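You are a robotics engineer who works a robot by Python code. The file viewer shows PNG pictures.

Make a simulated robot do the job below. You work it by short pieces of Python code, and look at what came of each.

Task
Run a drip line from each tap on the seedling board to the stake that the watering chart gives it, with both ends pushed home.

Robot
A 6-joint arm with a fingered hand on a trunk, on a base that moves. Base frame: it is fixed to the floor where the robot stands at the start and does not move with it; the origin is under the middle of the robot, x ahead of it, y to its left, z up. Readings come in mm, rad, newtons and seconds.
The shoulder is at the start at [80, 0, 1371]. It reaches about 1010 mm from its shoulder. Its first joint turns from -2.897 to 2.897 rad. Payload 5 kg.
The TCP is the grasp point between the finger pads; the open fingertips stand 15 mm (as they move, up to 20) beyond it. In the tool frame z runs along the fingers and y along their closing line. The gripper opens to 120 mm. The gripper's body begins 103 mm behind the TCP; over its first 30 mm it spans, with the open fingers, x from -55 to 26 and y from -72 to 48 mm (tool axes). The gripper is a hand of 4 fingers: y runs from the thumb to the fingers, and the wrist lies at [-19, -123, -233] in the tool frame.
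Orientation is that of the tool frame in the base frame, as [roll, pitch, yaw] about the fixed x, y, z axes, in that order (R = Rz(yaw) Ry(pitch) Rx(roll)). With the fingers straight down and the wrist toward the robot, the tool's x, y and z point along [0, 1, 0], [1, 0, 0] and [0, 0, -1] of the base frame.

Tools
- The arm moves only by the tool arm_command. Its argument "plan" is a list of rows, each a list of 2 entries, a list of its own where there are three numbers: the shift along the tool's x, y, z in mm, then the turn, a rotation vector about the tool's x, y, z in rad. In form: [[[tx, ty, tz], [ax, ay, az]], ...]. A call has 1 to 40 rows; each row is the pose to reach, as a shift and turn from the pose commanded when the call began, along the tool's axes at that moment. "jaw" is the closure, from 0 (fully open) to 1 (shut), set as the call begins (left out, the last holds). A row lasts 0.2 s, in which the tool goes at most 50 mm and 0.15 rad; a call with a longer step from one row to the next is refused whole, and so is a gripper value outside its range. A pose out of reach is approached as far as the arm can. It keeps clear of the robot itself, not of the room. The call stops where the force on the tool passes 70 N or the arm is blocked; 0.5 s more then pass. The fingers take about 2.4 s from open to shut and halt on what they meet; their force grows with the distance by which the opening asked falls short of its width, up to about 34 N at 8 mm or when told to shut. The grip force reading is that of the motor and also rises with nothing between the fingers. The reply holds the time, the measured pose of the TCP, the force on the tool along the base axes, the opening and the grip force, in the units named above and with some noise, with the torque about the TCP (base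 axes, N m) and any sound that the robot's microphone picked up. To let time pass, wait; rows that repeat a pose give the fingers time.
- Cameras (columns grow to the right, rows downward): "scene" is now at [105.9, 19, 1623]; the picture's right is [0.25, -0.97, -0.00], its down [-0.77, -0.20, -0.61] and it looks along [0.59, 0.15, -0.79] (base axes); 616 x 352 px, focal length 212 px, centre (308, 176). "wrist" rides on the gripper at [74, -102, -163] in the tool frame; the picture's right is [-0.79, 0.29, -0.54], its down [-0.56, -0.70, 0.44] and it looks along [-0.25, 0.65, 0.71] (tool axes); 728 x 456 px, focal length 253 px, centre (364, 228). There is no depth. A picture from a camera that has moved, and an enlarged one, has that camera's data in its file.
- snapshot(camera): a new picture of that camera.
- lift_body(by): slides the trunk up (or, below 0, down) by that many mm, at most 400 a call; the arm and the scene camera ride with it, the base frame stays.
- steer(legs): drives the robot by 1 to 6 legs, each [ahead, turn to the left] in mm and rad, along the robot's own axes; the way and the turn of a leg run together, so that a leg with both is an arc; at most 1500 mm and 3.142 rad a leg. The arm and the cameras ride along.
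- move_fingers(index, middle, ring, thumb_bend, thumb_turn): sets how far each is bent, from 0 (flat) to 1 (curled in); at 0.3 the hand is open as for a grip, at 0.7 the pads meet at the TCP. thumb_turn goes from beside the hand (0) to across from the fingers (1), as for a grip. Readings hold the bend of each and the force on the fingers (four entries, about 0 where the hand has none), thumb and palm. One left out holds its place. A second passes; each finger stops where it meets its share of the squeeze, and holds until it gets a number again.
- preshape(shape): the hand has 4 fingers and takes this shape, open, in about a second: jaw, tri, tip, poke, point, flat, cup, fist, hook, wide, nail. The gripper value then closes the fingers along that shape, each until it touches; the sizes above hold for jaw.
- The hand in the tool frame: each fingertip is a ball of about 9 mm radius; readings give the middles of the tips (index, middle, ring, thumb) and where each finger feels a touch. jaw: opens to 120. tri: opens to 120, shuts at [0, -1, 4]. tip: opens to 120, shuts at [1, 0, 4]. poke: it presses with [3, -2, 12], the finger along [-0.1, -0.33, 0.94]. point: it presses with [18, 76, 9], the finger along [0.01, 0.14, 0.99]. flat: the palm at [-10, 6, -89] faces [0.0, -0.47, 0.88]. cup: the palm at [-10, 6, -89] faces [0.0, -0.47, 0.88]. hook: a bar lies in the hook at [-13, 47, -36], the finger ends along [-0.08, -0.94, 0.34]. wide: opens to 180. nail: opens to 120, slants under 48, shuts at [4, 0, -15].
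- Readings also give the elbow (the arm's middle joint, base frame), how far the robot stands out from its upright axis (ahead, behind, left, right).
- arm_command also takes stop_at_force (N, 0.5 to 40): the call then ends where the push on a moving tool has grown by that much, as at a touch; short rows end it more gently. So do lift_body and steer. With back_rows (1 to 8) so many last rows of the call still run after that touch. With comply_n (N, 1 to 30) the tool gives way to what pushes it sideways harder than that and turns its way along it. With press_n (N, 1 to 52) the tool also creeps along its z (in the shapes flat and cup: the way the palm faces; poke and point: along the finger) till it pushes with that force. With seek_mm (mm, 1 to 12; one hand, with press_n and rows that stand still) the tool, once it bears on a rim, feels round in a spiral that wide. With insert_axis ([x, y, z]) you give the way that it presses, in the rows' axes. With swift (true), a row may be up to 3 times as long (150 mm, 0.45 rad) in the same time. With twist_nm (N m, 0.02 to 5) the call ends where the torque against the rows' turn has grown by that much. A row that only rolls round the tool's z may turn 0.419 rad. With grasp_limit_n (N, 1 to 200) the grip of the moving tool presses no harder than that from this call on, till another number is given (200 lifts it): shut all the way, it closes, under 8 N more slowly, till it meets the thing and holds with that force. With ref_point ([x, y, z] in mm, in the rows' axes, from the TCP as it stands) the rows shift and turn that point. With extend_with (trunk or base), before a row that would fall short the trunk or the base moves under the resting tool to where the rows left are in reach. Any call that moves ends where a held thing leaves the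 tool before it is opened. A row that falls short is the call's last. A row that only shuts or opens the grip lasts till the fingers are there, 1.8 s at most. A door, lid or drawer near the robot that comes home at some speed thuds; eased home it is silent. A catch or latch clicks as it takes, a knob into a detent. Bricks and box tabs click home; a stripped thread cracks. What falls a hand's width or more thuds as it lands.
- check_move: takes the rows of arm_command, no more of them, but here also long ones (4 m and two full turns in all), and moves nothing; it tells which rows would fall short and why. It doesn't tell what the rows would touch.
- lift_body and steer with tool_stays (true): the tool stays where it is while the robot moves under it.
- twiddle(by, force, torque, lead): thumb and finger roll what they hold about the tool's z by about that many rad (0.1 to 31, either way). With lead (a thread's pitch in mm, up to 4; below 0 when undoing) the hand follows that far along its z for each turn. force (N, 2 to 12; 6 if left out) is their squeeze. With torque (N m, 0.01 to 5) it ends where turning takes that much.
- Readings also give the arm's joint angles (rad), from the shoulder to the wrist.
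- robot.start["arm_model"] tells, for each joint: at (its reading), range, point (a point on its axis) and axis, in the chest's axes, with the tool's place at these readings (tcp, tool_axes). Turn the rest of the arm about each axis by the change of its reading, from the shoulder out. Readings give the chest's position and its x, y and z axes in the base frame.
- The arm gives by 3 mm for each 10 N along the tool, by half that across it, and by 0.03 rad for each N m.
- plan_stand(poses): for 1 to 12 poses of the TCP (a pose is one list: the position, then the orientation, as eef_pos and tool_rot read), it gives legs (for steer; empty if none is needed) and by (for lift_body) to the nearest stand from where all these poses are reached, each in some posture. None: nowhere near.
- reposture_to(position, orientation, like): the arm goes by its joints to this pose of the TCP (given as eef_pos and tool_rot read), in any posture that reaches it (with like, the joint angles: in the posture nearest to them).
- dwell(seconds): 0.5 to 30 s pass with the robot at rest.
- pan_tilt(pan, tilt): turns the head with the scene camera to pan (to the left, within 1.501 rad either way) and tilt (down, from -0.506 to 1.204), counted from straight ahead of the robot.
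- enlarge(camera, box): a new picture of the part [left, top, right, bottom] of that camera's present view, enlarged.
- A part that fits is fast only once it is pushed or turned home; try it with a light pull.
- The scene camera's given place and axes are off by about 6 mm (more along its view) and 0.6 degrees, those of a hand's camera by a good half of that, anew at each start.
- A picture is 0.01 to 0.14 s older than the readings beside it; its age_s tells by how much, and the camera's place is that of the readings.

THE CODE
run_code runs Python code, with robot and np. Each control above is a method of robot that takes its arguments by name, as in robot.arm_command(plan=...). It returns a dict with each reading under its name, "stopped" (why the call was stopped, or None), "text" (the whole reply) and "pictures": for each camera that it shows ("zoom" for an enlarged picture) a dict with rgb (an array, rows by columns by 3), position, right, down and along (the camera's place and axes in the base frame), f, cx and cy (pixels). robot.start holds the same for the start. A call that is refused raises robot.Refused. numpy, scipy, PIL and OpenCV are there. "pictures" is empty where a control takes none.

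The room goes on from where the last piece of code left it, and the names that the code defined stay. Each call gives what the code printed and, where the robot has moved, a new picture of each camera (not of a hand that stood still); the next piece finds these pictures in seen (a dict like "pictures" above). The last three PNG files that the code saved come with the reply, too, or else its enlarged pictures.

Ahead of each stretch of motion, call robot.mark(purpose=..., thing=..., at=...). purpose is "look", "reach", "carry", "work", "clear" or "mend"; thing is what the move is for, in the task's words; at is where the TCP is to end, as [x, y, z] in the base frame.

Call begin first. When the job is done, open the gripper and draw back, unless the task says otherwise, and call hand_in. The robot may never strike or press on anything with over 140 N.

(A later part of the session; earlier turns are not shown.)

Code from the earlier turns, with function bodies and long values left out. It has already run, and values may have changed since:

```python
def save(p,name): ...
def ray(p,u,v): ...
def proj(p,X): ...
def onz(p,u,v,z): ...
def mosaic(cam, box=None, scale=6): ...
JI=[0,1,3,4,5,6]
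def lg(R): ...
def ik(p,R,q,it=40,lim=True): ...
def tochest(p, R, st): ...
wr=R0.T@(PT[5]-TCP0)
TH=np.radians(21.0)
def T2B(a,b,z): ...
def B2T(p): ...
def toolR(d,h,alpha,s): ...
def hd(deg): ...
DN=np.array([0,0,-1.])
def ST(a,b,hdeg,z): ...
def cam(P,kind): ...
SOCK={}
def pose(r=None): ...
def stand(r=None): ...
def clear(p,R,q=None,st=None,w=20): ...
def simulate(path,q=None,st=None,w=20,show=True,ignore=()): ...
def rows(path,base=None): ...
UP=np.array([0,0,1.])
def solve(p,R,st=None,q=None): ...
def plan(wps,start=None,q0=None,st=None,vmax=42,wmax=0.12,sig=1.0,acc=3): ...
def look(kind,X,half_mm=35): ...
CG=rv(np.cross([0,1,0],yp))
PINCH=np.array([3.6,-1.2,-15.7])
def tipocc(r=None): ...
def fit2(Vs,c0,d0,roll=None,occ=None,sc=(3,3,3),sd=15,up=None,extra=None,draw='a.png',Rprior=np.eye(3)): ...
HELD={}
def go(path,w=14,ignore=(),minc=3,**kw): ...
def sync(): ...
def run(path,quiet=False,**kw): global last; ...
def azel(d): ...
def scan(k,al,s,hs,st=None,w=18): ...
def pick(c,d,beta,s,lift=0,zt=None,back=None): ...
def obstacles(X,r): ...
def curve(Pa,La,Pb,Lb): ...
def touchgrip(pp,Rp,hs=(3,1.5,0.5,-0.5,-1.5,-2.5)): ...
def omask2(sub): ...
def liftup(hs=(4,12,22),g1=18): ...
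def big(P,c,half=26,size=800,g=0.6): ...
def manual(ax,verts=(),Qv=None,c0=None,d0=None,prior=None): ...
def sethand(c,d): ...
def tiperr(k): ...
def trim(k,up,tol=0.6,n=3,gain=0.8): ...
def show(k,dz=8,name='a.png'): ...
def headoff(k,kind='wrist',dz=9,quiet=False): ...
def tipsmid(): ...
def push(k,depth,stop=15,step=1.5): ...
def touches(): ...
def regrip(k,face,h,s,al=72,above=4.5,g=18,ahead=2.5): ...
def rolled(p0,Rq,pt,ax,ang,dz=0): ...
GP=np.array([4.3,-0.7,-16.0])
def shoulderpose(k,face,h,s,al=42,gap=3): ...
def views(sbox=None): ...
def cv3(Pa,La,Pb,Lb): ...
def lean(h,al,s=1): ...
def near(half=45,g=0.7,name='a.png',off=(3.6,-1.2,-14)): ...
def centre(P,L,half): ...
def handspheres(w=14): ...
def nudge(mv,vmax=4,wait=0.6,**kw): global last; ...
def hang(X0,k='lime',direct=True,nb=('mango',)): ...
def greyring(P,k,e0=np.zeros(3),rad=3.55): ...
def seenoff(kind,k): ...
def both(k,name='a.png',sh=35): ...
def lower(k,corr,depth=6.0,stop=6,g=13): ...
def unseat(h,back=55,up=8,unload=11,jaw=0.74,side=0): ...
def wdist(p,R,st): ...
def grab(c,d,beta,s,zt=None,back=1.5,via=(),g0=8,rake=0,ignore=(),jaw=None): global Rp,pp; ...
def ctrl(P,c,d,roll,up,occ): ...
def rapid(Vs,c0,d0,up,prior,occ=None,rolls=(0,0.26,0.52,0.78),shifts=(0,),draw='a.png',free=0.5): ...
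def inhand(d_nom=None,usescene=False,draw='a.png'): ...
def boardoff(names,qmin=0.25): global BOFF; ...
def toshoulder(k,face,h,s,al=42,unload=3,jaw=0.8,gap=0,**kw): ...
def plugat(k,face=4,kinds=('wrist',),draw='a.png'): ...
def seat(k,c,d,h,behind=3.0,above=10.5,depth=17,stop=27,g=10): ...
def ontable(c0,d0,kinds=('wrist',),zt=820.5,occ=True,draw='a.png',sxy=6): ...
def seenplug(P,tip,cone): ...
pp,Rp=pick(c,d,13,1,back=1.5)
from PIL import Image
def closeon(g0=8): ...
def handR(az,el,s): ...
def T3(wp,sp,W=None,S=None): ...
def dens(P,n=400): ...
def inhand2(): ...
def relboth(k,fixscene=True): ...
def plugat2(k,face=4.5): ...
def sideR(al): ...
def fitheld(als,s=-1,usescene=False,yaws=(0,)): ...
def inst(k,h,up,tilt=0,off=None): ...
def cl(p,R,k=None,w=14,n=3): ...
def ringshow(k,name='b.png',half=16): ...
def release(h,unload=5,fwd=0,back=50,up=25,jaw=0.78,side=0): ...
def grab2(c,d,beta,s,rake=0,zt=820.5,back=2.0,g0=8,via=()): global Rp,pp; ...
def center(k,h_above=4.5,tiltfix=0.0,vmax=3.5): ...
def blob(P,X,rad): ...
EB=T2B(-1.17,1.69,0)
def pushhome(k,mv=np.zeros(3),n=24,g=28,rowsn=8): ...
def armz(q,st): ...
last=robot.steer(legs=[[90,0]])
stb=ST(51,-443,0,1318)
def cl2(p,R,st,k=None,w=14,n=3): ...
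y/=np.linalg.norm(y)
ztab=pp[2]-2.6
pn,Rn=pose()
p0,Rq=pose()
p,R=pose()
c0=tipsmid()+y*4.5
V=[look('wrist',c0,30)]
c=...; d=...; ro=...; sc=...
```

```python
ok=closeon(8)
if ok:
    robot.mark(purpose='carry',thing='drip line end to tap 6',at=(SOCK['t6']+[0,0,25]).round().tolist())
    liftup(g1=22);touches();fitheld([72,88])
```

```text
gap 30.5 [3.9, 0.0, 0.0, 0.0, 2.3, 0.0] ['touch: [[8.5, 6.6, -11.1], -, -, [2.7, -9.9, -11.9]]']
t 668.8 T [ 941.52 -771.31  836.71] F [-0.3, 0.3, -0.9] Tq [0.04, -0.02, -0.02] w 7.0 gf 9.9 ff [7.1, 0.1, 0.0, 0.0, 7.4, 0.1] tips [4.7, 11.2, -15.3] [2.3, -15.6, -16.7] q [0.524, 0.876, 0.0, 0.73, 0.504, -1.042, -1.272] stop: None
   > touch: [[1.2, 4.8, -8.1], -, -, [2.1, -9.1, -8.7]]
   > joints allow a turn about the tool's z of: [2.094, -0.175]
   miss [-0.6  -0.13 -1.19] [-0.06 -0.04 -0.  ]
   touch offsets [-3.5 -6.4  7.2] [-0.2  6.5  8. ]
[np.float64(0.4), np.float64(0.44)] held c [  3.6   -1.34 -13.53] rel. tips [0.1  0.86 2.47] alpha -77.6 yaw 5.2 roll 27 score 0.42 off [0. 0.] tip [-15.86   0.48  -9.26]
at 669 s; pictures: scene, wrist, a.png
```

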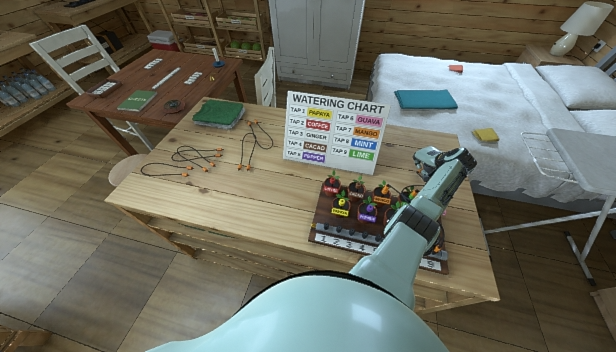

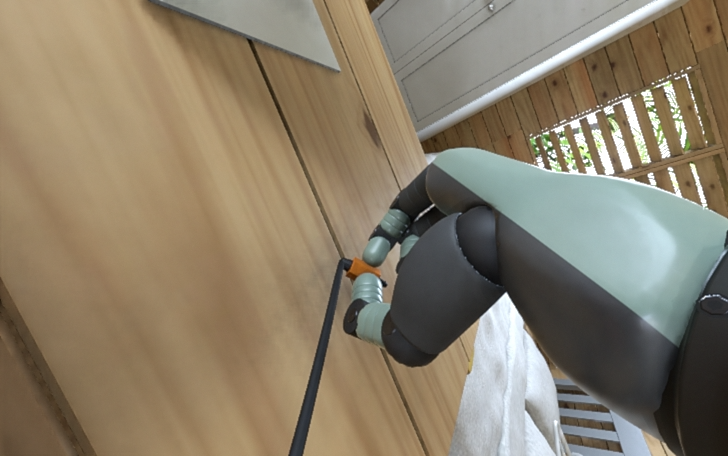

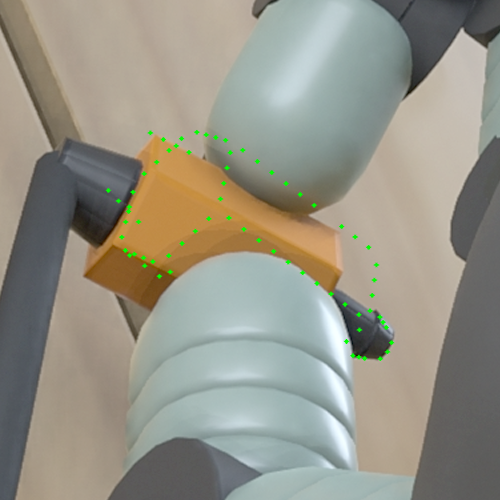

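```python
a=np.radians(88);inhand(np.array([-np.sin(a),0,np.cos(a)]))
```

```text
held c [ 5.66 -1.62 -9.91] rel. tips [2.16 0.58 6.09] alpha -101.1 yaw -1.2 roll 58 score 0.72 off [0. 0.] tip [-13.96  -2.03 -13.77]
at 669 s; pictures: a.png
```

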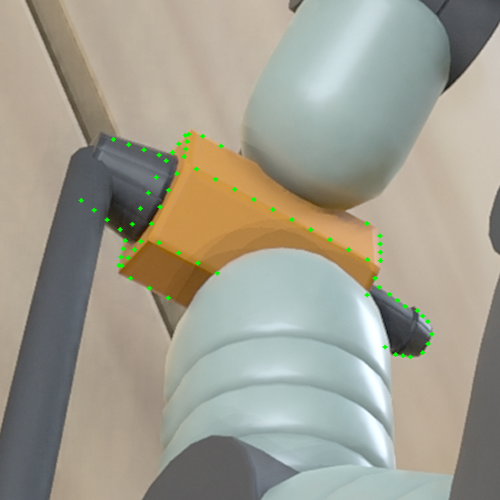

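```python
st=stand()
for (a_,b_) in [(930,-790),(915,-820),(900,-850)]:
  for az in (-20,0,20):
    c=T2B(a_,b_,827.5);d=hd(az)
    p1,R1=pick(c,d,0,-1);p2,R2=pick(c,d,15,+1)
    print((a_,b_),az,'set',round(wdist(p1,R1,st)),cl2(p1,R1,st,'table',w=14,n=1),'| pick',round(wdist(p2,R2,st)),cl2(p2,R2,st,'table',w=27,n=1))
for a0 in (134,90,50):
    st2=ST(a0,-443,0,1318);print('base a',a0);scan('t6',78,1,(-28,-34,-40),st2)
```

```text
(930, -790) -20 set 876 (None, [('guava', 93.0)]) | pick 769 (None, [('chart', 62.7)])
(930, -790) 0 set 912 (None, [('pot guava', 132.2)]) | pick 731 (array([ 0.32,  0.86,  0.68, -0.62, -1.16,  1.51]), [('mango', 26.7)])
(930, -790) 20 set 941 (None, [('pot guava', 121.5)]) | pick 707 (array([ 0.39,  0.75,  0.9 , -0.4 , -1.04,  1.04]), [('lime', 12.3)])
(915, -820) -20 set 881 (None, [('guava', 105.5)]) | pick 764 (None, [('pot guava', 59.4)])
(915, -820) 0 set 917 (None, [('pot guava', 117.3)]) | pick 727 (array([ 0.37,  0.84,  0.72, -0.6 , -1.15,  1.45]), [('lime', 23.9)])
(915, -820) 20 set 944 (None, [('pot guava', 104.5)]) | pick 706 (array([ 0.44,  0.74,  0.91, -0.37, -1.03,  0.99]), [('lime', 8.5)])
(900, -850) -20 set 887 (None, [('board', 112.0)]) | pick 760 (None, [('pot guava', 53.7)])
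(900, -850) 0 set 922 (None, [('pot guava', 104.8)]) | pick 725 (array([ 0.42,  0.83,  0.74, -0.58, -1.13,  1.4 ]), [('lime', 16.5)])
(900, -850) 20 set 948 (None, [('pot guava', 91.5)]) | pick 706 (array([ 0.49,  0.75,  0.9 , -0.33, -1.01,  0.93]), [('lime', 12.1)])
base a 134
  h -28 [-0.36  2.16  1.33 -1.29 -2.73] [('t5', 2), ('t7', 9), ('t4', 9)]
  h -34 [-0.42  2.2   1.28 -1.13 -2.7 ] [('t5', 2), ('t4', 8), ('t7', 13)]
  h -40 [-0.47  2.23  1.22 -0.95 -2.66] [('t5', 2), ('t4', 6), ('t7', 16)]
base a 90
  h -28 [-0.3   2.11  1.27 -1.15 -2.67] [('t5', 2), ('t7', 9), ('t4', 9)]
  h -34 [-0.35  2.15  1.21 -0.99 -2.62] [('t5', 2), ('t4', 8), ('t7', 13)]
  h -40 [-0.39  2.18  1.12 -0.81 -2.54] [('t5', 2), ('t4', 6), ('t7', 16)]
base a 50
  h -28 [-0.23  2.06  1.22 -1.05 -2.61] [('t5', 2), ('t7', 9), ('t4', 9)]
  h -34 [-0.28  2.1   1.14 -0.9  -2.54] [('t5', 2), ('t4', 8), ('t7', 13)]
  h -40 [-0.31  2.12  1.01 -0.73 -2.43] [('t5', 2), ('t4', 6), ('t7', 16)]
at 669 s; pictures: none, as the robot has not moved
```

```python
BOFF=EB.copy()
for z0 in (1318,1250,1200,1160):
  for a0 in (90,50):
    st2=ST(a0,-443,0,z0)
    for H_ in (-28,-34):
        p,R=inst('t6',H_,9-5,14)
        print(z0,a0,H_,cl2(p,R,st2,'t6',w=14,n=3))
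st2=ST(50,-443,0,1200)
for H_ in (-28,-34,-40):
    ps,Rs=shoulderpose('t6',0,H_,-1,al=42,gap=-4);print('sh',H_,cl2(ps,Rs,st2,'t6',w=14))
print(JI)
```

```text
1318 90 -28 (array([-0.06, -0.29,  1.86, -1.54, -1.2 ,  3.08]), [('t5', -1.4), ('t4', 6.3), ('pipe', 6.5)])
1318 90 -34 (array([-0.1 , -0.23,  1.82, -1.54, -1.34,  3.07]), [('t5', -1.4), ('t4', 4.4), ('pipe', 4.6)])
1318 50 -28 (array([-0.05, -0.19,  1.78, -1.53, -1.19,  3.06]), [('t5', -1.4), ('t4', 6.3), ('pipe', 6.5)])
1318 50 -34 (array([-0.09, -0.13,  1.73, -1.54, -1.33,  3.06]), [('t5', -1.4), ('t4', 4.4), ('pipe', 4.6)])
1250 90 -28 (array([-0.06, -0.29,  2.06, -1.46, -1.21,  2.86]), [('t5', -1.4), ('t4', 6.3), ('pipe', 6.5)])
1250 90 -34 (array([-0.1 , -0.23,  2.02, -1.49, -1.35,  2.87]), [('t5', -1.4), ('t4', 4.4), ('pipe', 4.6)])
1250 50 -28 (array([-0.05, -0.19,  1.98, -1.45, -1.2 ,  2.84]), [('t5', -1.4), ('t4', 6.3), ('pipe', 6.5)])
1250 50 -34 (array([-0.09, -0.13,  1.93, -1.49, -1.34,  2.85]), [('t5', -1.4), ('t4', 4.4), ('pipe', 4.6)])
1200 90 -28 (array([-0.06, -0.27,  2.2 , -1.41, -1.23,  2.7 ]), [('t5', -1.4), ('t4', 6.3), ('pipe', 6.5)])
1200 90 -34 (array([-0.1 , -0.21,  2.15, -1.46, -1.37,  2.71]), [('t5', -1.4), ('t4', 4.4), ('pipe', 4.6)])
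1200 50 -28 (array([-0.05, -0.17,  2.11, -1.4 , -1.23,  2.69]), [('t5', -1.4), ('t4', 6.3), ('pipe', 6.5)])
1200 50 -34 (array([-0.09, -0.11,  2.05, -1.45, -1.36,  2.7 ]), [('t5', -1.4), ('t4', 4.4), ('pipe', 4.6)])
1160 90 -28 (array([-0.06, -0.23,  2.29, -1.36, -1.26,  2.57]), [('t5', -1.4), ('t4', 6.3), ('pipe', 6.5)])
1160 90 -34 (array([-0.1 , -0.17,  2.24, -1.44, -1.38,  2.58]), [('t5', -1.4), ('t4', 4.4), ('pipe', 4.6)])
1160 50 -28 (array([-0.05, -0.13,  2.2 , -1.36, -1.25,  2.55]), [('t5', -1.4), ('t4', 6.3), ('pipe', 6.5)])
1160 50 -34 (array([-0.09, -0.07,  2.14, -1.43, -1.37,  2.58]), [('t5', -1.4), ('t4', 4.4), ('pipe', 4.6)])
sh -28 (array([ 0.01,  0.21,  2.28, -1.02, -1.95,  1.67]), [('t7', 14.7), ('pot ginger', 19.7), ('t5', 20.1)])
sh -34 (array([-0.01,  0.25,  2.22, -1.09, -2.01,  1.74]), [('pot ginger', 15.7), ('t7', 16.9), ('t5', 21.2)])
sh -40 (array([-0.02,  0.29,  2.15, -1.15, -2.06,  1.79]), [('pot ginger', 11.8), ('t7', 19.0), ('pot pepper', 21.5)])
[0, 1, 3, 4, 5, 6]
at 669 s; pictures: none, as the robot has not moved
```

```python
st2=ST(75,-443,0,1230)
for tl in (14,17,20,23):
  for H_ in (-16,-22,-28,-34,-42):
    p,R=inst('t6',H_,9-5,tl)
    print(tl,H_,cl2(p,R,st2,'t6',w=12,n=3))
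```

```text
14 -16 (array([ 0.07, -0.35,  2.17, -1.33, -0.89,  2.75]), [('t5', -1.3), ('pipe', 9.3), ('t7', 11.7)])
14 -22 (array([-0.  , -0.3 ,  2.13, -1.39, -1.06,  2.78]), [('t5', -1.4), ('pipe', 8.1), ('t4', 9.7)])
14 -28 (array([-0.06, -0.24,  2.09, -1.44, -1.22,  2.79]), [('t5', -1.4), ('t4', 6.3), ('pipe', 6.5)])
14 -34 (array([-0.1 , -0.18,  2.04, -1.48, -1.35,  2.8 ]), [('t5', -1.4), ('t4', 4.4), ('pipe', 4.6)])
14 -42 (array([-0.13, -0.1 ,  1.96, -1.53, -1.52,  2.81]), [('board', -0.9), ('t5', -0.7), ('t4', -0.5)])
17 -16 (array([ 0.07, -0.34,  2.2 , -1.25, -0.92,  2.64]), [('t5', -0.3), ('pipe', 10.2), ('t7', 10.8)])
17 -22 (array([-0.  , -0.29,  2.16, -1.32, -1.08,  2.69]), [('t5', -0.3), ('pipe', 8.9), ('t4', 10.6)])
17 -28 (array([-0.06, -0.24,  2.12, -1.38, -1.24,  2.71]), [('t5', -0.3), ('pipe', 7.3), ('t4', 7.6)])
17 -34 (array([-0.1 , -0.18,  2.07, -1.43, -1.37,  2.72]), [('t5', -0.3), ('pipe', 5.4), ('t4', 6.2)])
17 -42 (array([-0.13, -0.1 ,  1.99, -1.49, -1.53,  2.74]), [('t5', 0.5), ('t4', 2.0), ('pipe', 2.4)])
20 -16 (array([ 0.07, -0.33,  2.23, -1.18, -0.95,  2.54]), [('t5', -0.0), ('t7', 9.8), ('pipe', 11.0)])
20 -22 (array([-0.  , -0.28,  2.19, -1.26, -1.11,  2.6 ]), [('t5', 0.3), ('pipe', 9.7), ('t4', 11.7)])
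20 -28 (array([-0.06, -0.23,  2.14, -1.33, -1.26,  2.63]), [('t5', 0.8), ('pipe', 8.1), ('t4', 9.0)])
20 -34 (array([-0.09, -0.17,  2.09, -1.38, -1.39,  2.65]), [('t5', 0.8), ('pipe', 6.1), ('t4', 8.0)])
20 -42 (array([-0.13, -0.09,  2.01, -1.45, -1.55,  2.67]), [('t5', 1.6), ('pipe', 3.0), ('t4', 4.6)])
23 -16 (array([ 0.07, -0.32,  2.25, -1.11, -0.99,  2.45]), [('t5', 0.2), ('t7', 8.7), ('pipe', 11.8)])
23 -22 (array([ 0.  , -0.27,  2.21, -1.21, -1.14,  2.51]), [('t5', 0.7), ('pipe', 10.5), ('t7', 11.4)])
23 -28 (array([-0.05, -0.22,  2.17, -1.28, -1.29,  2.55]), [('t5', 1.8), ('pipe', 8.8), ('t4', 10.5)])
23 -34 (array([-0.09, -0.16,  2.12, -1.34, -1.42,  2.58]), [('t5', 1.8), ('pipe', 6.8), ('t4', 9.8)])
23 -42 (array([-0.12, -0.08,  2.04, -1.41, -1.57,  2.6 ]), [('t5', 2.8), ('pipe', 3.7), ('t4', 7.2)])
at 669 s; pictures: none, as the robot has not moved
```

```python
H=-28
pe,Re=inst('t6',H,9+4,22)
pn,Rn=pose()
tgt=T2B(569+55-14,-628,1128)
via=[(T2B(915,-755,960),None),(T2B(860,-720,1090),None),(T2B(760,-670,1140),None)]
path=plan(via+[(tgt,Re,'j')],vmax=36,wmax=0.11,sig=1.2)
q,e,mm,wo=simulate(path,w=12)
G=SOCK['guava']+[0,0,30]
q=np.array(last['joint angles'])
for p,R in path[::2]:
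    q,_=ik(*tochest(p,R,stand()),q);S=handspheres(12);X=p+S[:,:3]@R.T
    print(B2T(p).round(),'wrist',B2T(p+R@wr).round(),'low',round((X[:,2]-S[:,3]).min()),'chord',round(np.linalg.norm(p-G)),'barb',np.round(azel(R@HELD['d'])),q[JI])
print(robot.check_move(plan=rows(path))['text'].split('\n')[0])
```

```text
rows 29 ikerr 0.0 margin 0.02 dq 0.17 min|j6| 1.06 wd 715 qend [-0.15 -0.08  2.55 -1.26 -1.5   2.08] [('leaf lime', (15, 0)), ('lime', (21, 1)), ('table', (26, 0)), ('guava', (42, 0))]
[ 940. -770.  844.] wrist [ 795. -782. 1065.] low 846 chord 253 barb [-66.  30.] [ 0.52  0.83  0.83  0.48 -1.06 -1.22]
[ 932. -765.  883.] wrist [ 769. -750. 1091.] low 884 chord 228 barb [-77.  32.] [ 0.5   0.71  1.15  0.36 -1.09 -0.98]
[ 921. -759.  929.] wrist [ 749. -717. 1124.] low 928 chord 204 barb [-91.  31.] [ 0.47  0.64  1.37  0.21 -1.12 -0.69]
[ 910. -752.  970.] wrist [ 730. -687. 1152.] low 965 chord 189 barb [-104.   27.] [ 0.43  0.59  1.54  0.07 -1.16 -0.43]
[ 895. -743. 1006.] wrist [ 710. -658. 1174.] low 998 chord 179 barb [-116.   22.] [ 0.4   0.55  1.69 -0.06 -1.19 -0.18]
[ 881. -733. 1040.] wrist [ 690. -631. 1192.] low 1029 chord 177 barb [-126.   14.] [ 0.37  0.52  1.81 -0.18 -1.22  0.05]
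[ 866. -724. 1072.] wrist [ 672. -605. 1206.] low 1058 chord 182 barb [-135.    6.] [ 0.33  0.49  1.92 -0.3  -1.25  0.27]
[ 845. -713. 1096.] wrist [ 649. -579. 1212.] low 1080 chord 185 barb [-143.   -4.] [ 0.29  0.45  2.03 -0.42 -1.28  0.49]
[ 817. -698. 1112.] wrist [ 622. -551. 1212.] low 1096 chord 185 barb [-150.  -14.] [ 0.25  0.39  2.14 -0.53 -1.31  0.71]
[ 787. -684. 1126.] wrist [ 595. -523. 1210.] low 1110 chord 191 barb [-156.  -24.] [ 0.2   0.33  2.24 -0.65 -1.34  0.93]
[ 756. -670. 1136.] wrist [ 568. -497. 1204.] low 1121 chord 199 barb [-163.  -34.] [ 0.14  0.26  2.33 -0.77 -1.37  1.15]
[ 719. -658. 1136.] wrist [ 540. -472. 1193.] low 1120 chord 204 barb [-171.  -45.] [ 0.08  0.18  2.4  -0.89 -1.4   1.39]
[ 678. -647. 1133.] wrist [ 510. -448. 1177.] low 1109 chord 214 barb [178. -54.] [ 0.    0.08  2.47 -1.03 -1.44  1.65]
[ 633. -635. 1130.] wrist [ 478. -423. 1160.] low 1098 chord 233 barb [163. -64.] [-0.09 -0.03  2.53 -1.18 -1.48  1.93]
[ 610. -628. 1128.] wrist [ 462. -410. 1150.] low 1088 chord 246 barb [152. -68.] [-0.15 -0.08  2.55 -1.26 -1.5   2.08]
every row is in reach
at 669 s; pictures: scene, wrist
```

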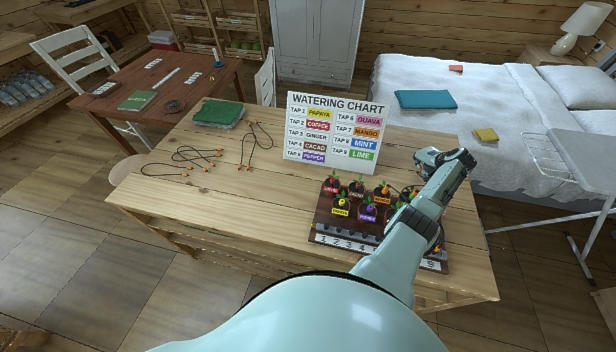

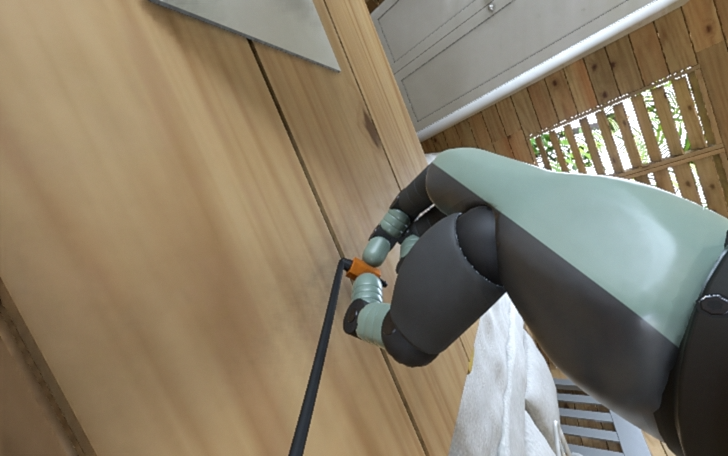

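```python
tgt=T2B(640,-632,1122)
via=[(T2B(918,-760,965),None),(T2B(865,-725,1090),None),(T2B(770,-675,1138),None)]
path=plan(via+[(tgt,Re,'j')],vmax=36,wmax=0.11,sig=1.2)
go(path,w=12,grasp_limit_n=24);touches()
last=robot.steer(legs=[[-55,0]]);sync();print(B2T(np.r_[stand()[:2],0]),np.degrees(stand()[2]-TH),B2T(pose()[0]))
W0,Sm=views([290,130,500,290])
```

```text
rows 29 ikerr 0.0 margin 0.10 dq 0.16 min|j6| 1.06 wd 716 qend [-0.12 -0.03  2.47 -1.24 -1.48  2.1 ] [('leaf lime', (16, 0)), ('lime', (22, 1)), ('table', (26, 0)), ('guava', (43, 0))]
t 675.0 T [ 644.34 -631.53 1121.45] F [4.5, -2.4, -5.6] Tq [0.1, 0.12, 0.0] w 3.5 gf 24.0 ff [25.3, 0.1, 0.0, 0.0, 22.0, 0.0] tips [4.8, 10.4, -12.5] [3.1, -14.7, -16.0] q [-0.117, -0.026, 0.0, 2.461, -1.239, -1.478, 2.108] stop: None
   > touch: [[6.9, 5.9, -7.7], -, -, [4.1, -8.4, -9.2]]
   > joints allow a turn about the tool's z of: [0.698, -0.873]
   miss [ 4.34  0.47 -0.55] [ 0.12  0.15 -0.25]
   touch offsets [ 2.1 -4.5  4.8] [1.  6.3 6.8]
[  82.15 -442.85    0.  ] -0.39567013619489527 [ 588.52 -629.34 1123.93]
at 678 s; pictures: scene, wrist, w.png, s.png
```

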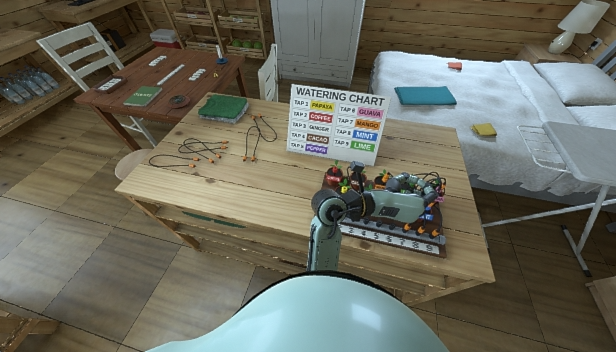

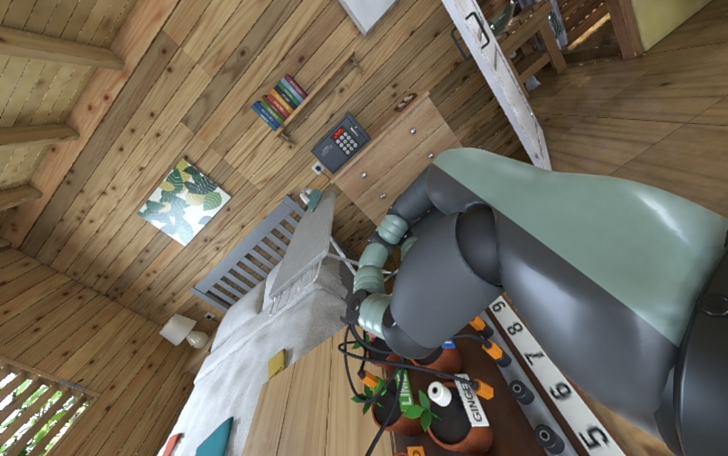

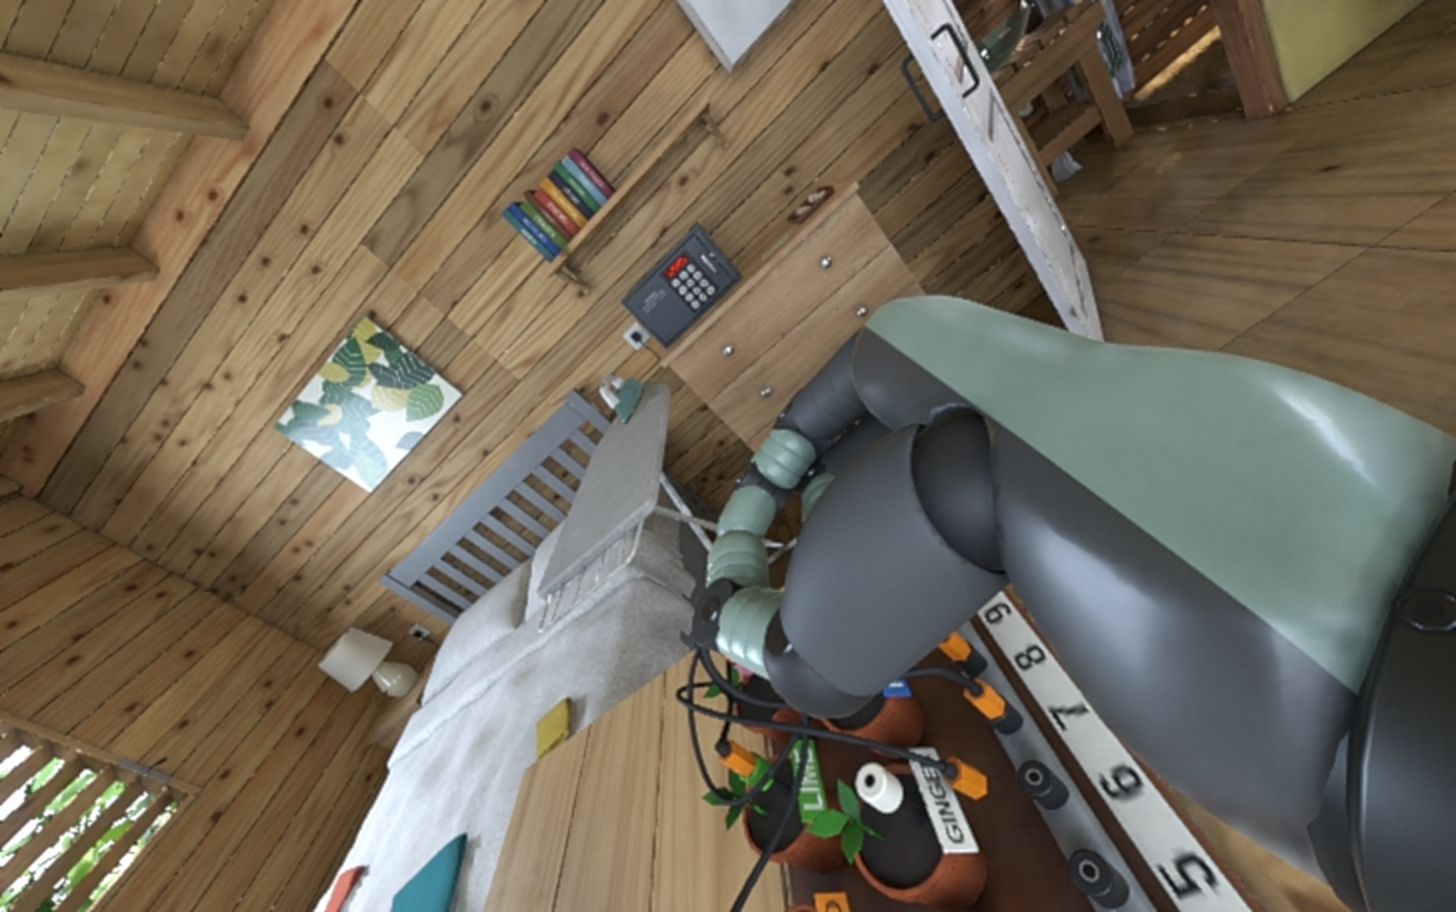

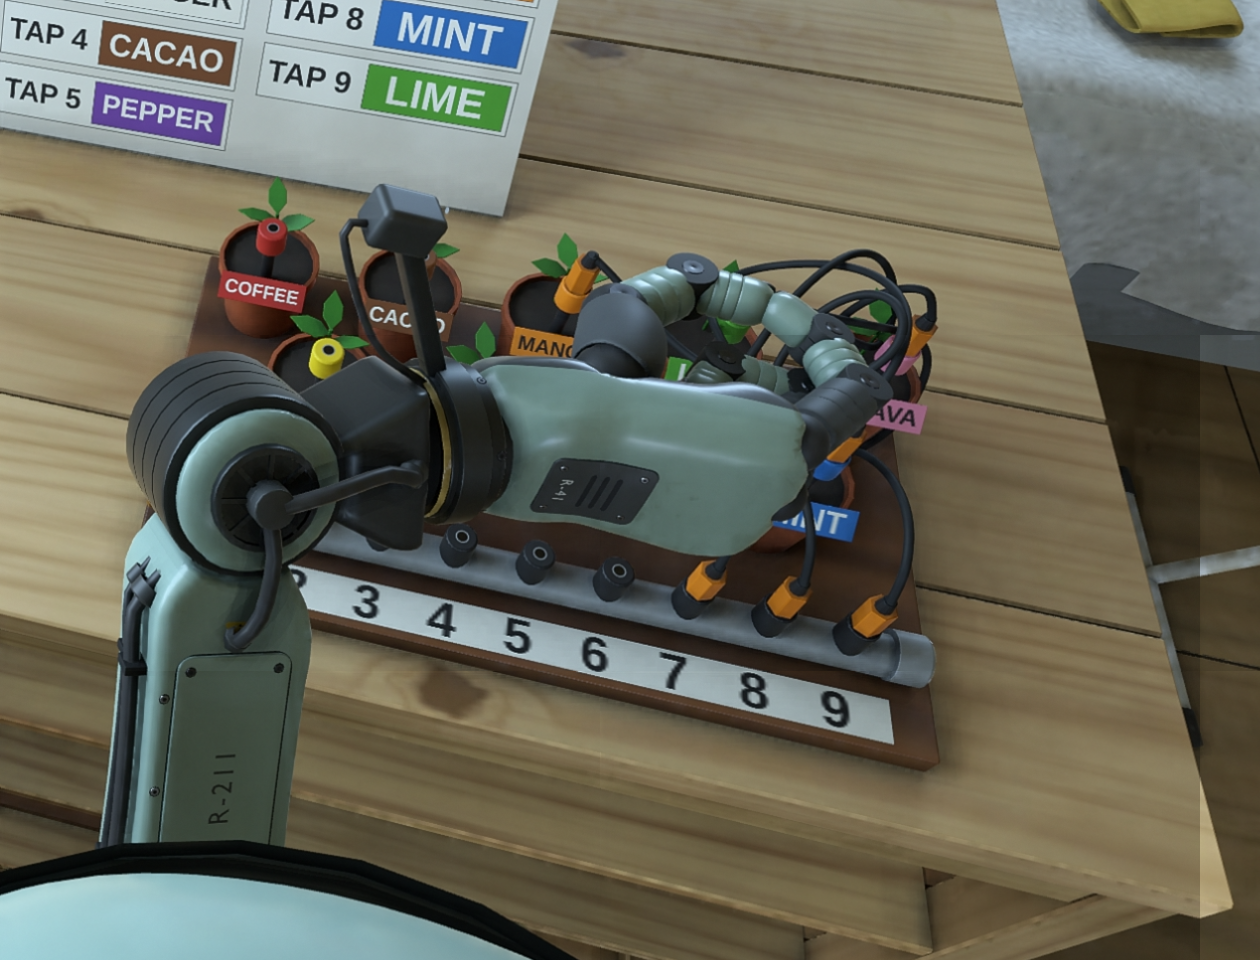

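```python
print(last['text'])
Wm=cam(mosaic('wrist',[310,280,570,456],5),'wrist');save(Wm,'w.png')
S2=cam(mosaic('scene',[380,160,460,240],6),'scene');Image.fromarray(S2['rgb']).resize((1200,1200),Image.LANCZOS).save('s.png')
```

```text
time_s: 677.5
eef_pos: [771.4, -379.5, 1122.0]
tool_rot: [3.013, -1.378, 0.008]
ft_force: [-0.6, -0.3, -0.1]
torque: [0.05, 0.01, 0.01]
grip_width: 0.0
gripper_force: 24.4
shape: nail
bend: [0.77, 1.0, 1.0, 0.53, 1.0]
finger forces: [0.0, 0.1, 0.0, 0.0, 0.0, 0.0]
fingertips: [[6.3, 4.0, -16.7], [-12.4, -3.7, -70.7], [-33.4, -5.2, -77.6], [3.8, -9.0, -17.6]]
joint angles: [-0.12, -0.026, 0.0, 2.464, -1.241, -1.477, 2.101]
elbow: [334.1, -340.3, 910.6]
trunk travel left (down, up): [-597.0, 243.0]
robot x, y, heading: [234.3, -382.7, 0.361]
stands out: [519.0, 296.0, 338.0, 338.0]
chest position: [235.4, -384.0, 1319.0]
chest axes: [[0.936, 0.3519, -0.0001], [-0.3519, 0.936, 0.0], [0.0001, 0.0001, 1.0]]
head pan, tilt: [0.248, 0.916]
heard: thud
stopped in leg 1: the held thing left the tool; the commanded pose is now the measured one
at 678 s; pictures: w.png, s.png
```

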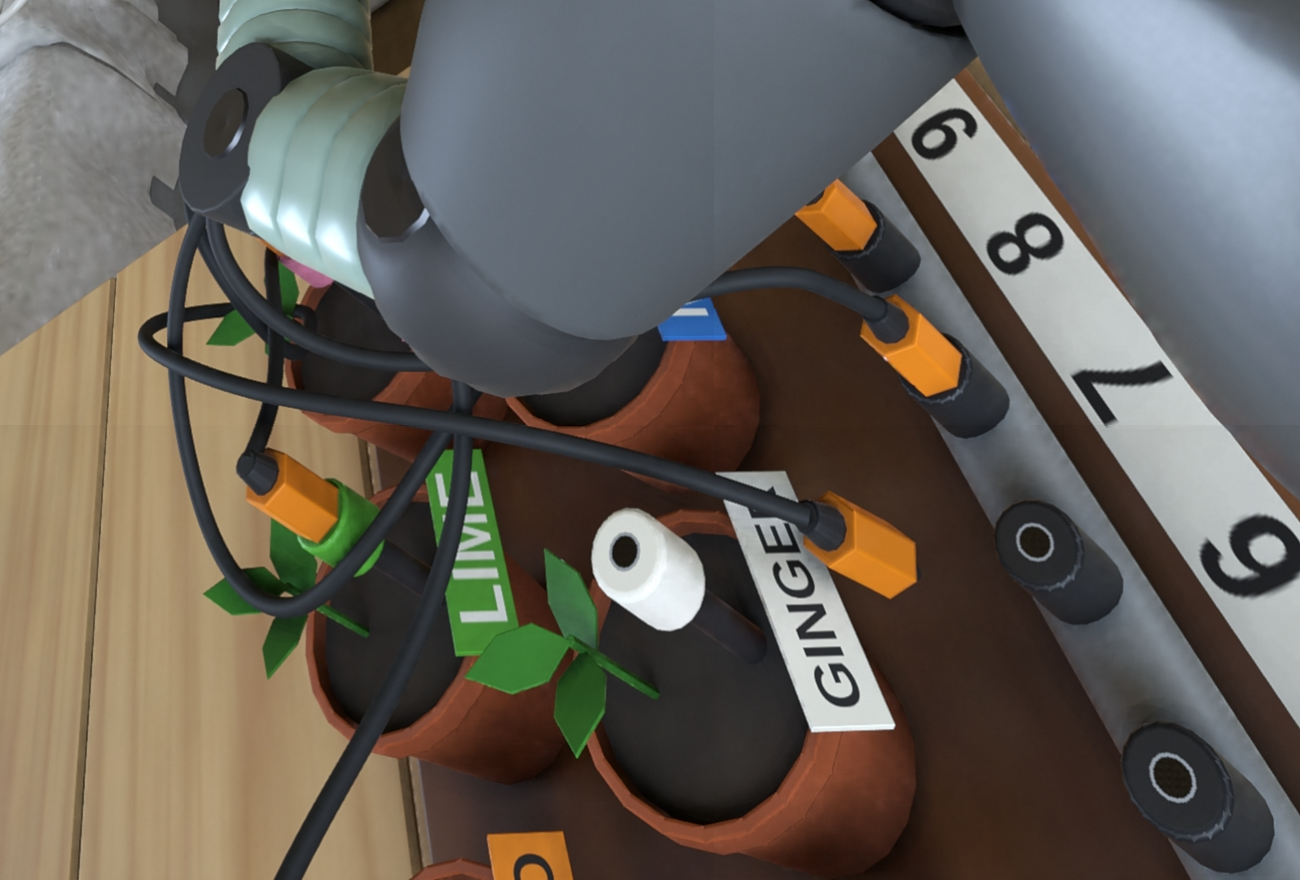

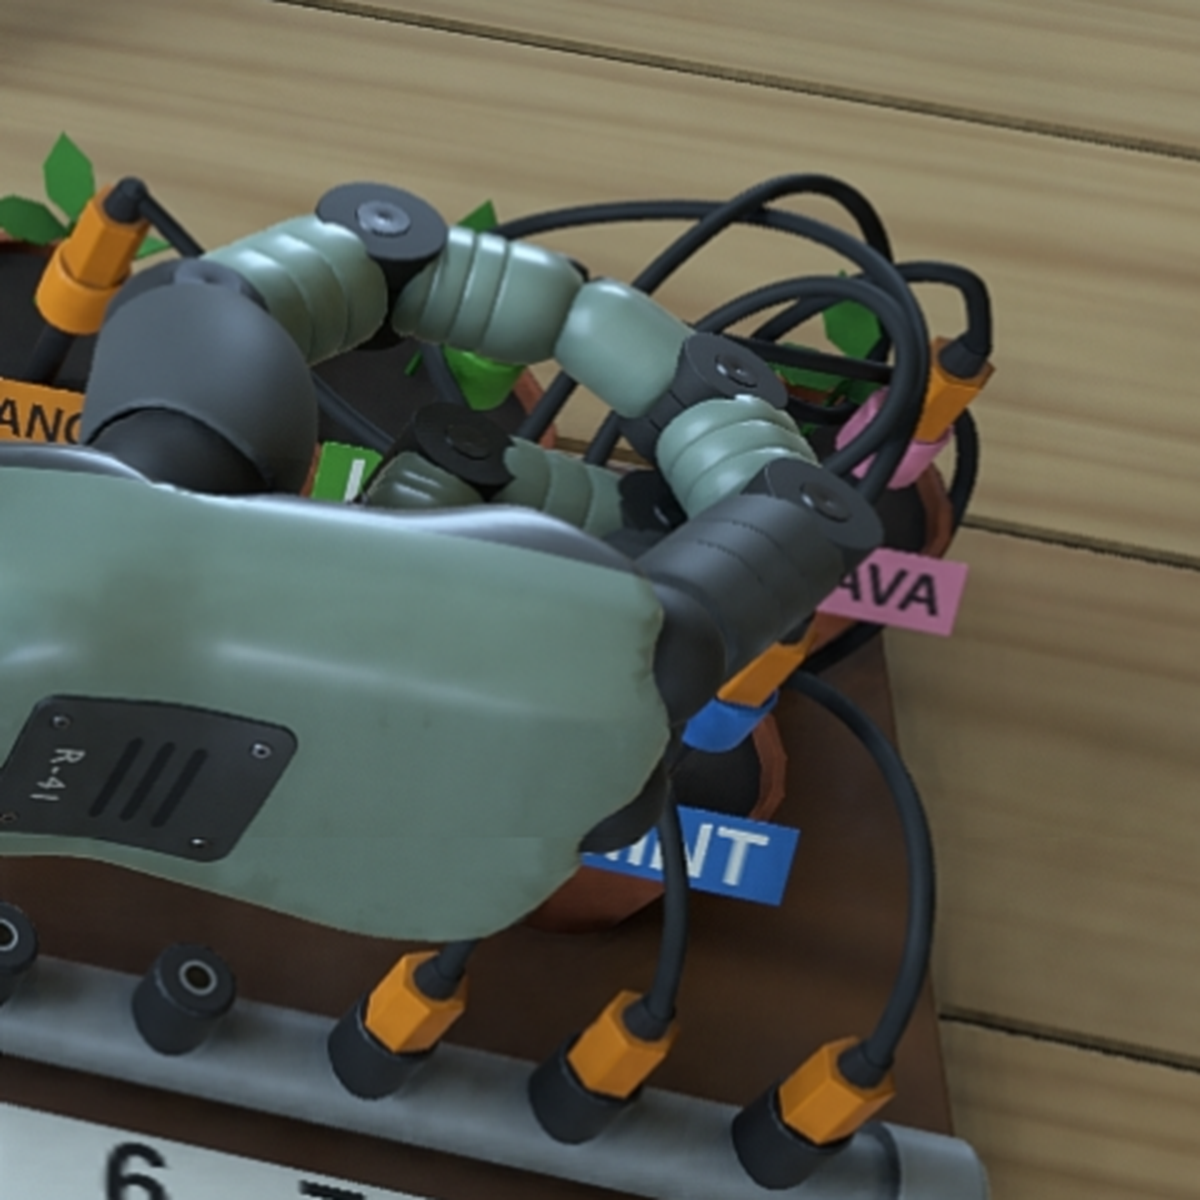

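```python
o,dv=ray(Wm,865,548)
for z_ in (860,880,900,920,940,960,980):
    X=onz(Wm,865,548,z_);print(z_,B2T(X).round(1),round(np.linalg.norm(X-o)))
print(B2T(o))
for k in ('t7','t6','ginger'): print(k,np.linalg.norm(SOCK[k]+[0,0,11]-o),proj(Wm,SOCK[k]+EB))
```

```text
860 [ 612.1 -663.   860. ] 421
880 [ 606.6 -652.4  880. ] 398
900 [ 601.  -641.9  900. ] 374
920 [ 595.4 -631.3  920. ] 351
940 [ 589.9 -620.7  940. ] 328
960 [ 584.3 -610.1  960. ] 305
980 [ 578.7 -599.6  980. ] 281
[ 511.54 -471.9  1221.44]
t7 394.5229236788541 [936.37 363.82]
t6 372.327605461756 [1040.99  540.68]
ginger 338.8943757594935 [631.58 550.76]
at 678 s; pictures: none, as the robot has not moved
```

```python
Vw=look('wrist',onz(Wm,865,548,905),35)
res=[]
for z_ in (885,905,925,945):
    c0=onz(Wm,865,548,z_)
    pr=lambda c,d: np.r_[(c-c0)/30,(d-DN)[:2]/0.5]
    c,d,ro,cost,off=fit2([Vw],c0,DN,None,None,sc=(30,30,30),sd=25,draw=None)
    c,d,ro,sc,off=rapid([Vw],c,d,hd(0),pr,None,draw=None)
    res.append((sc,c,d,ro));print(z_,B2T(c),np.round(azel(d)),round(sc,2))
sc,c,d,ro=max(res,key=lambda t:t[0]);c0=c.copy()
c,d,ro,sc,off=rapid([Vw],c,d,hd(0),lambda c,d: np.r_[(c-c0)/30,(d-DN)[:2]/0.5],None,rolls=(ro,),draw='a.png');print(B2T(c),azel(d))
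c0=SOCK['t7']+EB+[0,0,11];V7=look('wrist',c0,35)
c7,d7,_,s7,_=rapid([V7],c0,DN,hd(0),lambda c,d: np.r_[(c-c0)/30,(d-DN)[:2]/0.5],None,draw='b.png',shifts=(-2,0,2));print('t7',B2T(c7-c0),azel(d7),s7)
```

```text
885 [ 601.83 -643.01  900.23] [176. -80.] 0.83
905 [ 601.74 -642.84  900.55] [176. -80.] 0.84
925 [ 601.67 -642.69  900.85] [176. -80.] 0.83
945 [ 601.61 -642.57  901.09] [176. -80.] 0.82
[ 597.99 -635.51  915.1 ] (np.float64(-176.9), np.float64(-81.3))
t7 [-1.29  9.19 15.25] (np.float64(-118.9), np.float64(-89.1)) 0.787534828187312
at 678 s; pictures: a.png, b.png
```

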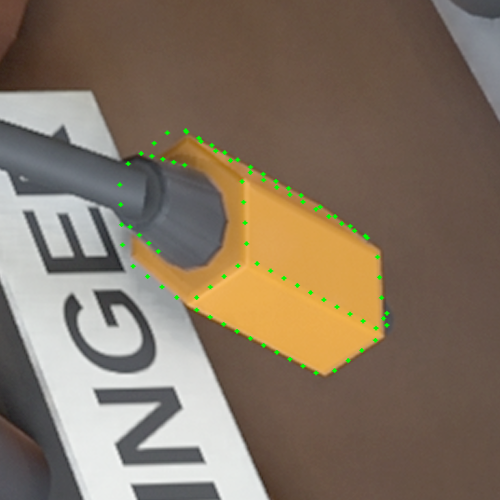

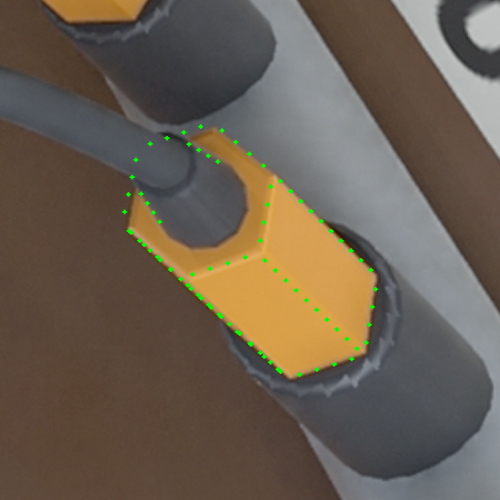

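```python
cL=T2B(602,-644,898);dL=hd(176)*np.cos(np.radians(80))+DN*np.sin(np.radians(80))
print('PINCH',PINCH,'GP',GP,'CG',np.degrees(lg(CG)))
def hangpose(c,d,h,al,s,up=2.0,back=0.5):
    R=toolR(d,hd(h),np.radians(al),s)@CG.T;return c-d*up-hd(h)*back-R@GP,R
for s_ in (-1,1):
  for al in (30,42,55,65):
    for h in (0,-15,-30,-45):
        p,R=hangpose(cL,DN,h,al,s_);print(s_,al,h,cl2(p,R,stand(),None,w=24,n=3))
```

```text
PINCH [  3.6  -1.2 -15.7] GP [  4.3  -0.7 -16. ] CG [ 1.87  0.   -1.74]
-1 30 0 (array([ 0.21, -0.04,  2.22, -0.56, -1.55,  1.39]), [('t7', -7.0), ('pot ginger', -0.5), ('t6', 14.4)])
-1 30 -15 (array([ 0.11,  0.04,  2.13, -0.75, -1.73,  1.63]), [('pot ginger', -6.8), ('t7', -3.7), ('pot pepper', 10.1)])
-1 30 -30 (array([ 0.06,  0.13,  2.02, -0.88, -1.9 ,  1.84]), [('pot ginger', -13.1), ('t7', -4.3), ('ginger', 10.7)])
-1 30 -45 (array([ 0.04,  0.24,  1.87, -0.95, -2.07,  2.03]), [('pot ginger', -13.8), ('t7', -0.1), ('ginger', 5.2)])
-1 42 0 (array([ 0.24, -0.15,  2.24, -0.53, -1.3 ,  1.55]), [('t7', -11.6), ('pot ginger', -1.3), ('t6', 5.0)])
-1 42 -15 (array([ 0.1 , -0.07,  2.16, -0.77, -1.51,  1.83]), [('pot ginger', -6.8), ('t7', -3.6), ('t6', 2.8)])
-1 42 -30 (array([ 0.02,  0.03,  2.04, -0.93, -1.73,  2.04]), [('pot ginger', -13.1), ('t7', -4.4), ('t6', 2.4)])
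-1 42 -45 (array([-0.01,  0.15,  1.9 , -1.03, -1.93,  2.21]), [('pot ginger', -13.8), ('t7', 1.4), ('t6', 3.5)])
-1 55 0 (array([ 0.27, -0.26,  2.21, -0.55, -0.99,  1.75]), [('t7', -13.7), ('t6', -4.9), ('pot ginger', -1.8)])
-1 55 -15 (array([ 0.08, -0.18,  2.14, -0.86, -1.27,  2.09]), [('t7', -7.3), ('pot ginger', -6.8), ('t6', -5.4)])
-1 55 -30 (array([-0.02, -0.06,  2.02, -1.04, -1.55,  2.28]), [('pot ginger', -13.1), ('t6', -6.7), ('t7', -6.6)])
-1 55 -45 (array([-0.06,  0.08,  1.87, -1.14, -1.79,  2.43]), [('pot ginger', -13.8), ('t5', -3.4), ('t6', -2.3)])
-1 65 0 (array([ 0.28, -0.32,  2.15, -0.63, -0.76,  1.96]), [('t7', -13.6), ('t6', -9.2), ('pot ginger', -1.8)])
-1 65 -15 (array([ 0.08, -0.24,  2.09, -0.98, -1.1 ,  2.33]), [('t7', -10.6), ('t6', -8.1), ('pot ginger', -6.9)])
-1 65 -30 (array([-0.05, -0.11,  1.98, -1.15, -1.43,  2.5 ]), [('pot ginger', -13.1), ('t6', -10.4), ('t7', -6.2)])
-1 65 -45 (array([-0.09,  0.04,  1.82, -1.24, -1.7 ,  2.62]), [('pot ginger', -13.7), ('t6', -5.4), ('t5', -5.2)])
1 30 0 (array([ 0.75,  0.34,  1.79,  0.98, -2.06, -1.97]), [('pot ginger', -3.1), ('ginger', -2.3), ('t7', 3.3)])
1 30 -15 (array([ 0.75,  0.25,  1.92,  0.91, -1.91, -1.79]), [('t7', -8.2), ('ginger', -6.3), ('pot ginger', -6.3)])
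1 30 -30 (array([ 0.73,  0.16,  2.04,  0.79, -1.75, -1.6 ]), [('pot ginger', -10.4), ('ginger', -10.3), ('t7', -10.1)])
1 30 -45 (array([ 0.67,  0.08,  2.15,  0.62, -1.61, -1.39]), [('ginger', -16.2), ('pot ginger', -13.5), ('t7', -11.2)])
1 42 0 (array([ 0.81,  0.26,  1.84,  1.07, -1.94, -2.12]), [('pot ginger', -3.4), ('t7', 0.1), ('ginger', 6.2)])
1 42 -15 (array([ 0.8 ,  0.15,  1.99,  0.98, -1.76, -1.96]), [('t7', -11.4), ('pot ginger', -6.5), ('ginger', 2.8)])
1 42 -30 (array([ 0.75,  0.05,  2.11,  0.82, -1.57, -1.78]), [('t7', -11.4), ('pot ginger', -9.4), ('ginger', -2.8)])
1 42 -45 (array([ 0.66, -0.03,  2.21,  0.6 , -1.39, -1.55]), [('pot ginger', -13.5), ('ginger', -10.9), ('t7', -10.8)])
1 55 0 (array([ 0.87,  0.17,  1.85,  1.19, -1.82, -2.32]), [('t7', -5.4), ('pot ginger', -3.4), ('t8', 6.8)])
1 55 -15 (array([ 0.85,  0.05,  2.01,  1.08, -1.6 , -2.18]), [('t7', -14.5), ('pot ginger', -6.3), ('ginger', 11.4)])
1 55 -30 (array([ 0.77, -0.07,  2.13,  0.91, -1.36, -2.01]), [('t7', -14.5), ('pot ginger', -9.4), ('pot pepper', 3.9)])
1 55 -45 (array([ 0.64, -0.16,  2.22,  0.64, -1.12, -1.75]), [('pot ginger', -13.8), ('t7', -10.4), ('ginger', -0.7)])
1 65 0 (array([ 0.91,  0.12,  1.83,  1.3 , -1.74, -2.49]), [('t7', -8.7), ('pot ginger', -3.0), ('t8', 5.5)])
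1 65 -15 (array([ 0.88, -0.02,  1.99,  1.19, -1.5 , -2.38]), [('t7', -17.2), ('pot ginger', -5.0), ('ginger', 12.0)])
1 65 -30 (array([ 0.79, -0.14,  2.12,  1.02, -1.21, -2.24]), [('t7', -13.8), ('pot ginger', -9.4), ('pot pepper', 2.6)])
1 65 -45 (array([ 0.63, -0.24,  2.2 ,  0.72, -0.9 , -1.96]), [('pot ginger', -14.8), ('t7', -10.2), ('pot pepper', -1.8)])
at 678 s; pictures: none, as the robot has not moved
```

```python
pv,Rv=hangpose(T2B(530,-612,952),DN,-25,55,-1)
robot.mark(purpose='mend',thing='loose end of drip line 6',at=pv.round().tolist())
pn,Rn=pose()
path=plan([(T2B(545,-615,1060),None),(pv,Rv,'j')],vmax=36,wmax=0.11,sig=1.0)
go(path,w=24,jaw=0.80)
W0,Sm=views([340,150,480,260])
```

```text
rows 8 ikerr 0.0 margin 0.07 dq 0.06 min|j6| 1.49 wd 364 qend [-0.12 -0.23  2.35 -1.04 -1.63  2.15] [('t5', (63, 7)), ('t4', (65, 7)), ('t7', (66, 7)), ('t6', (69, 7))]
t 679.5 T [ 536.54 -616.69  939.12] F [-0.7, -0.4, 0.5] Tq [0.0, 0.0, 0.03] w 24.8 gf 0.0 ff [0.1, 0.1, 0.0, 0.0, 0.0, 0.1] tips [3.2, 22.0, -15.1] [2.9, -22.6, -16.9] q [-0.112, -0.241, 0.0, 2.361, -1.035, -1.627, 2.152] stop: None
   > joints allow a turn about the tool's z of: [0.698, -0.175]
   miss [-2.16  0.56 -2.18] [ 0.05 -0.05  0.25]
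at 680 s; pictures: scene, wrist, w.png, s.png
```

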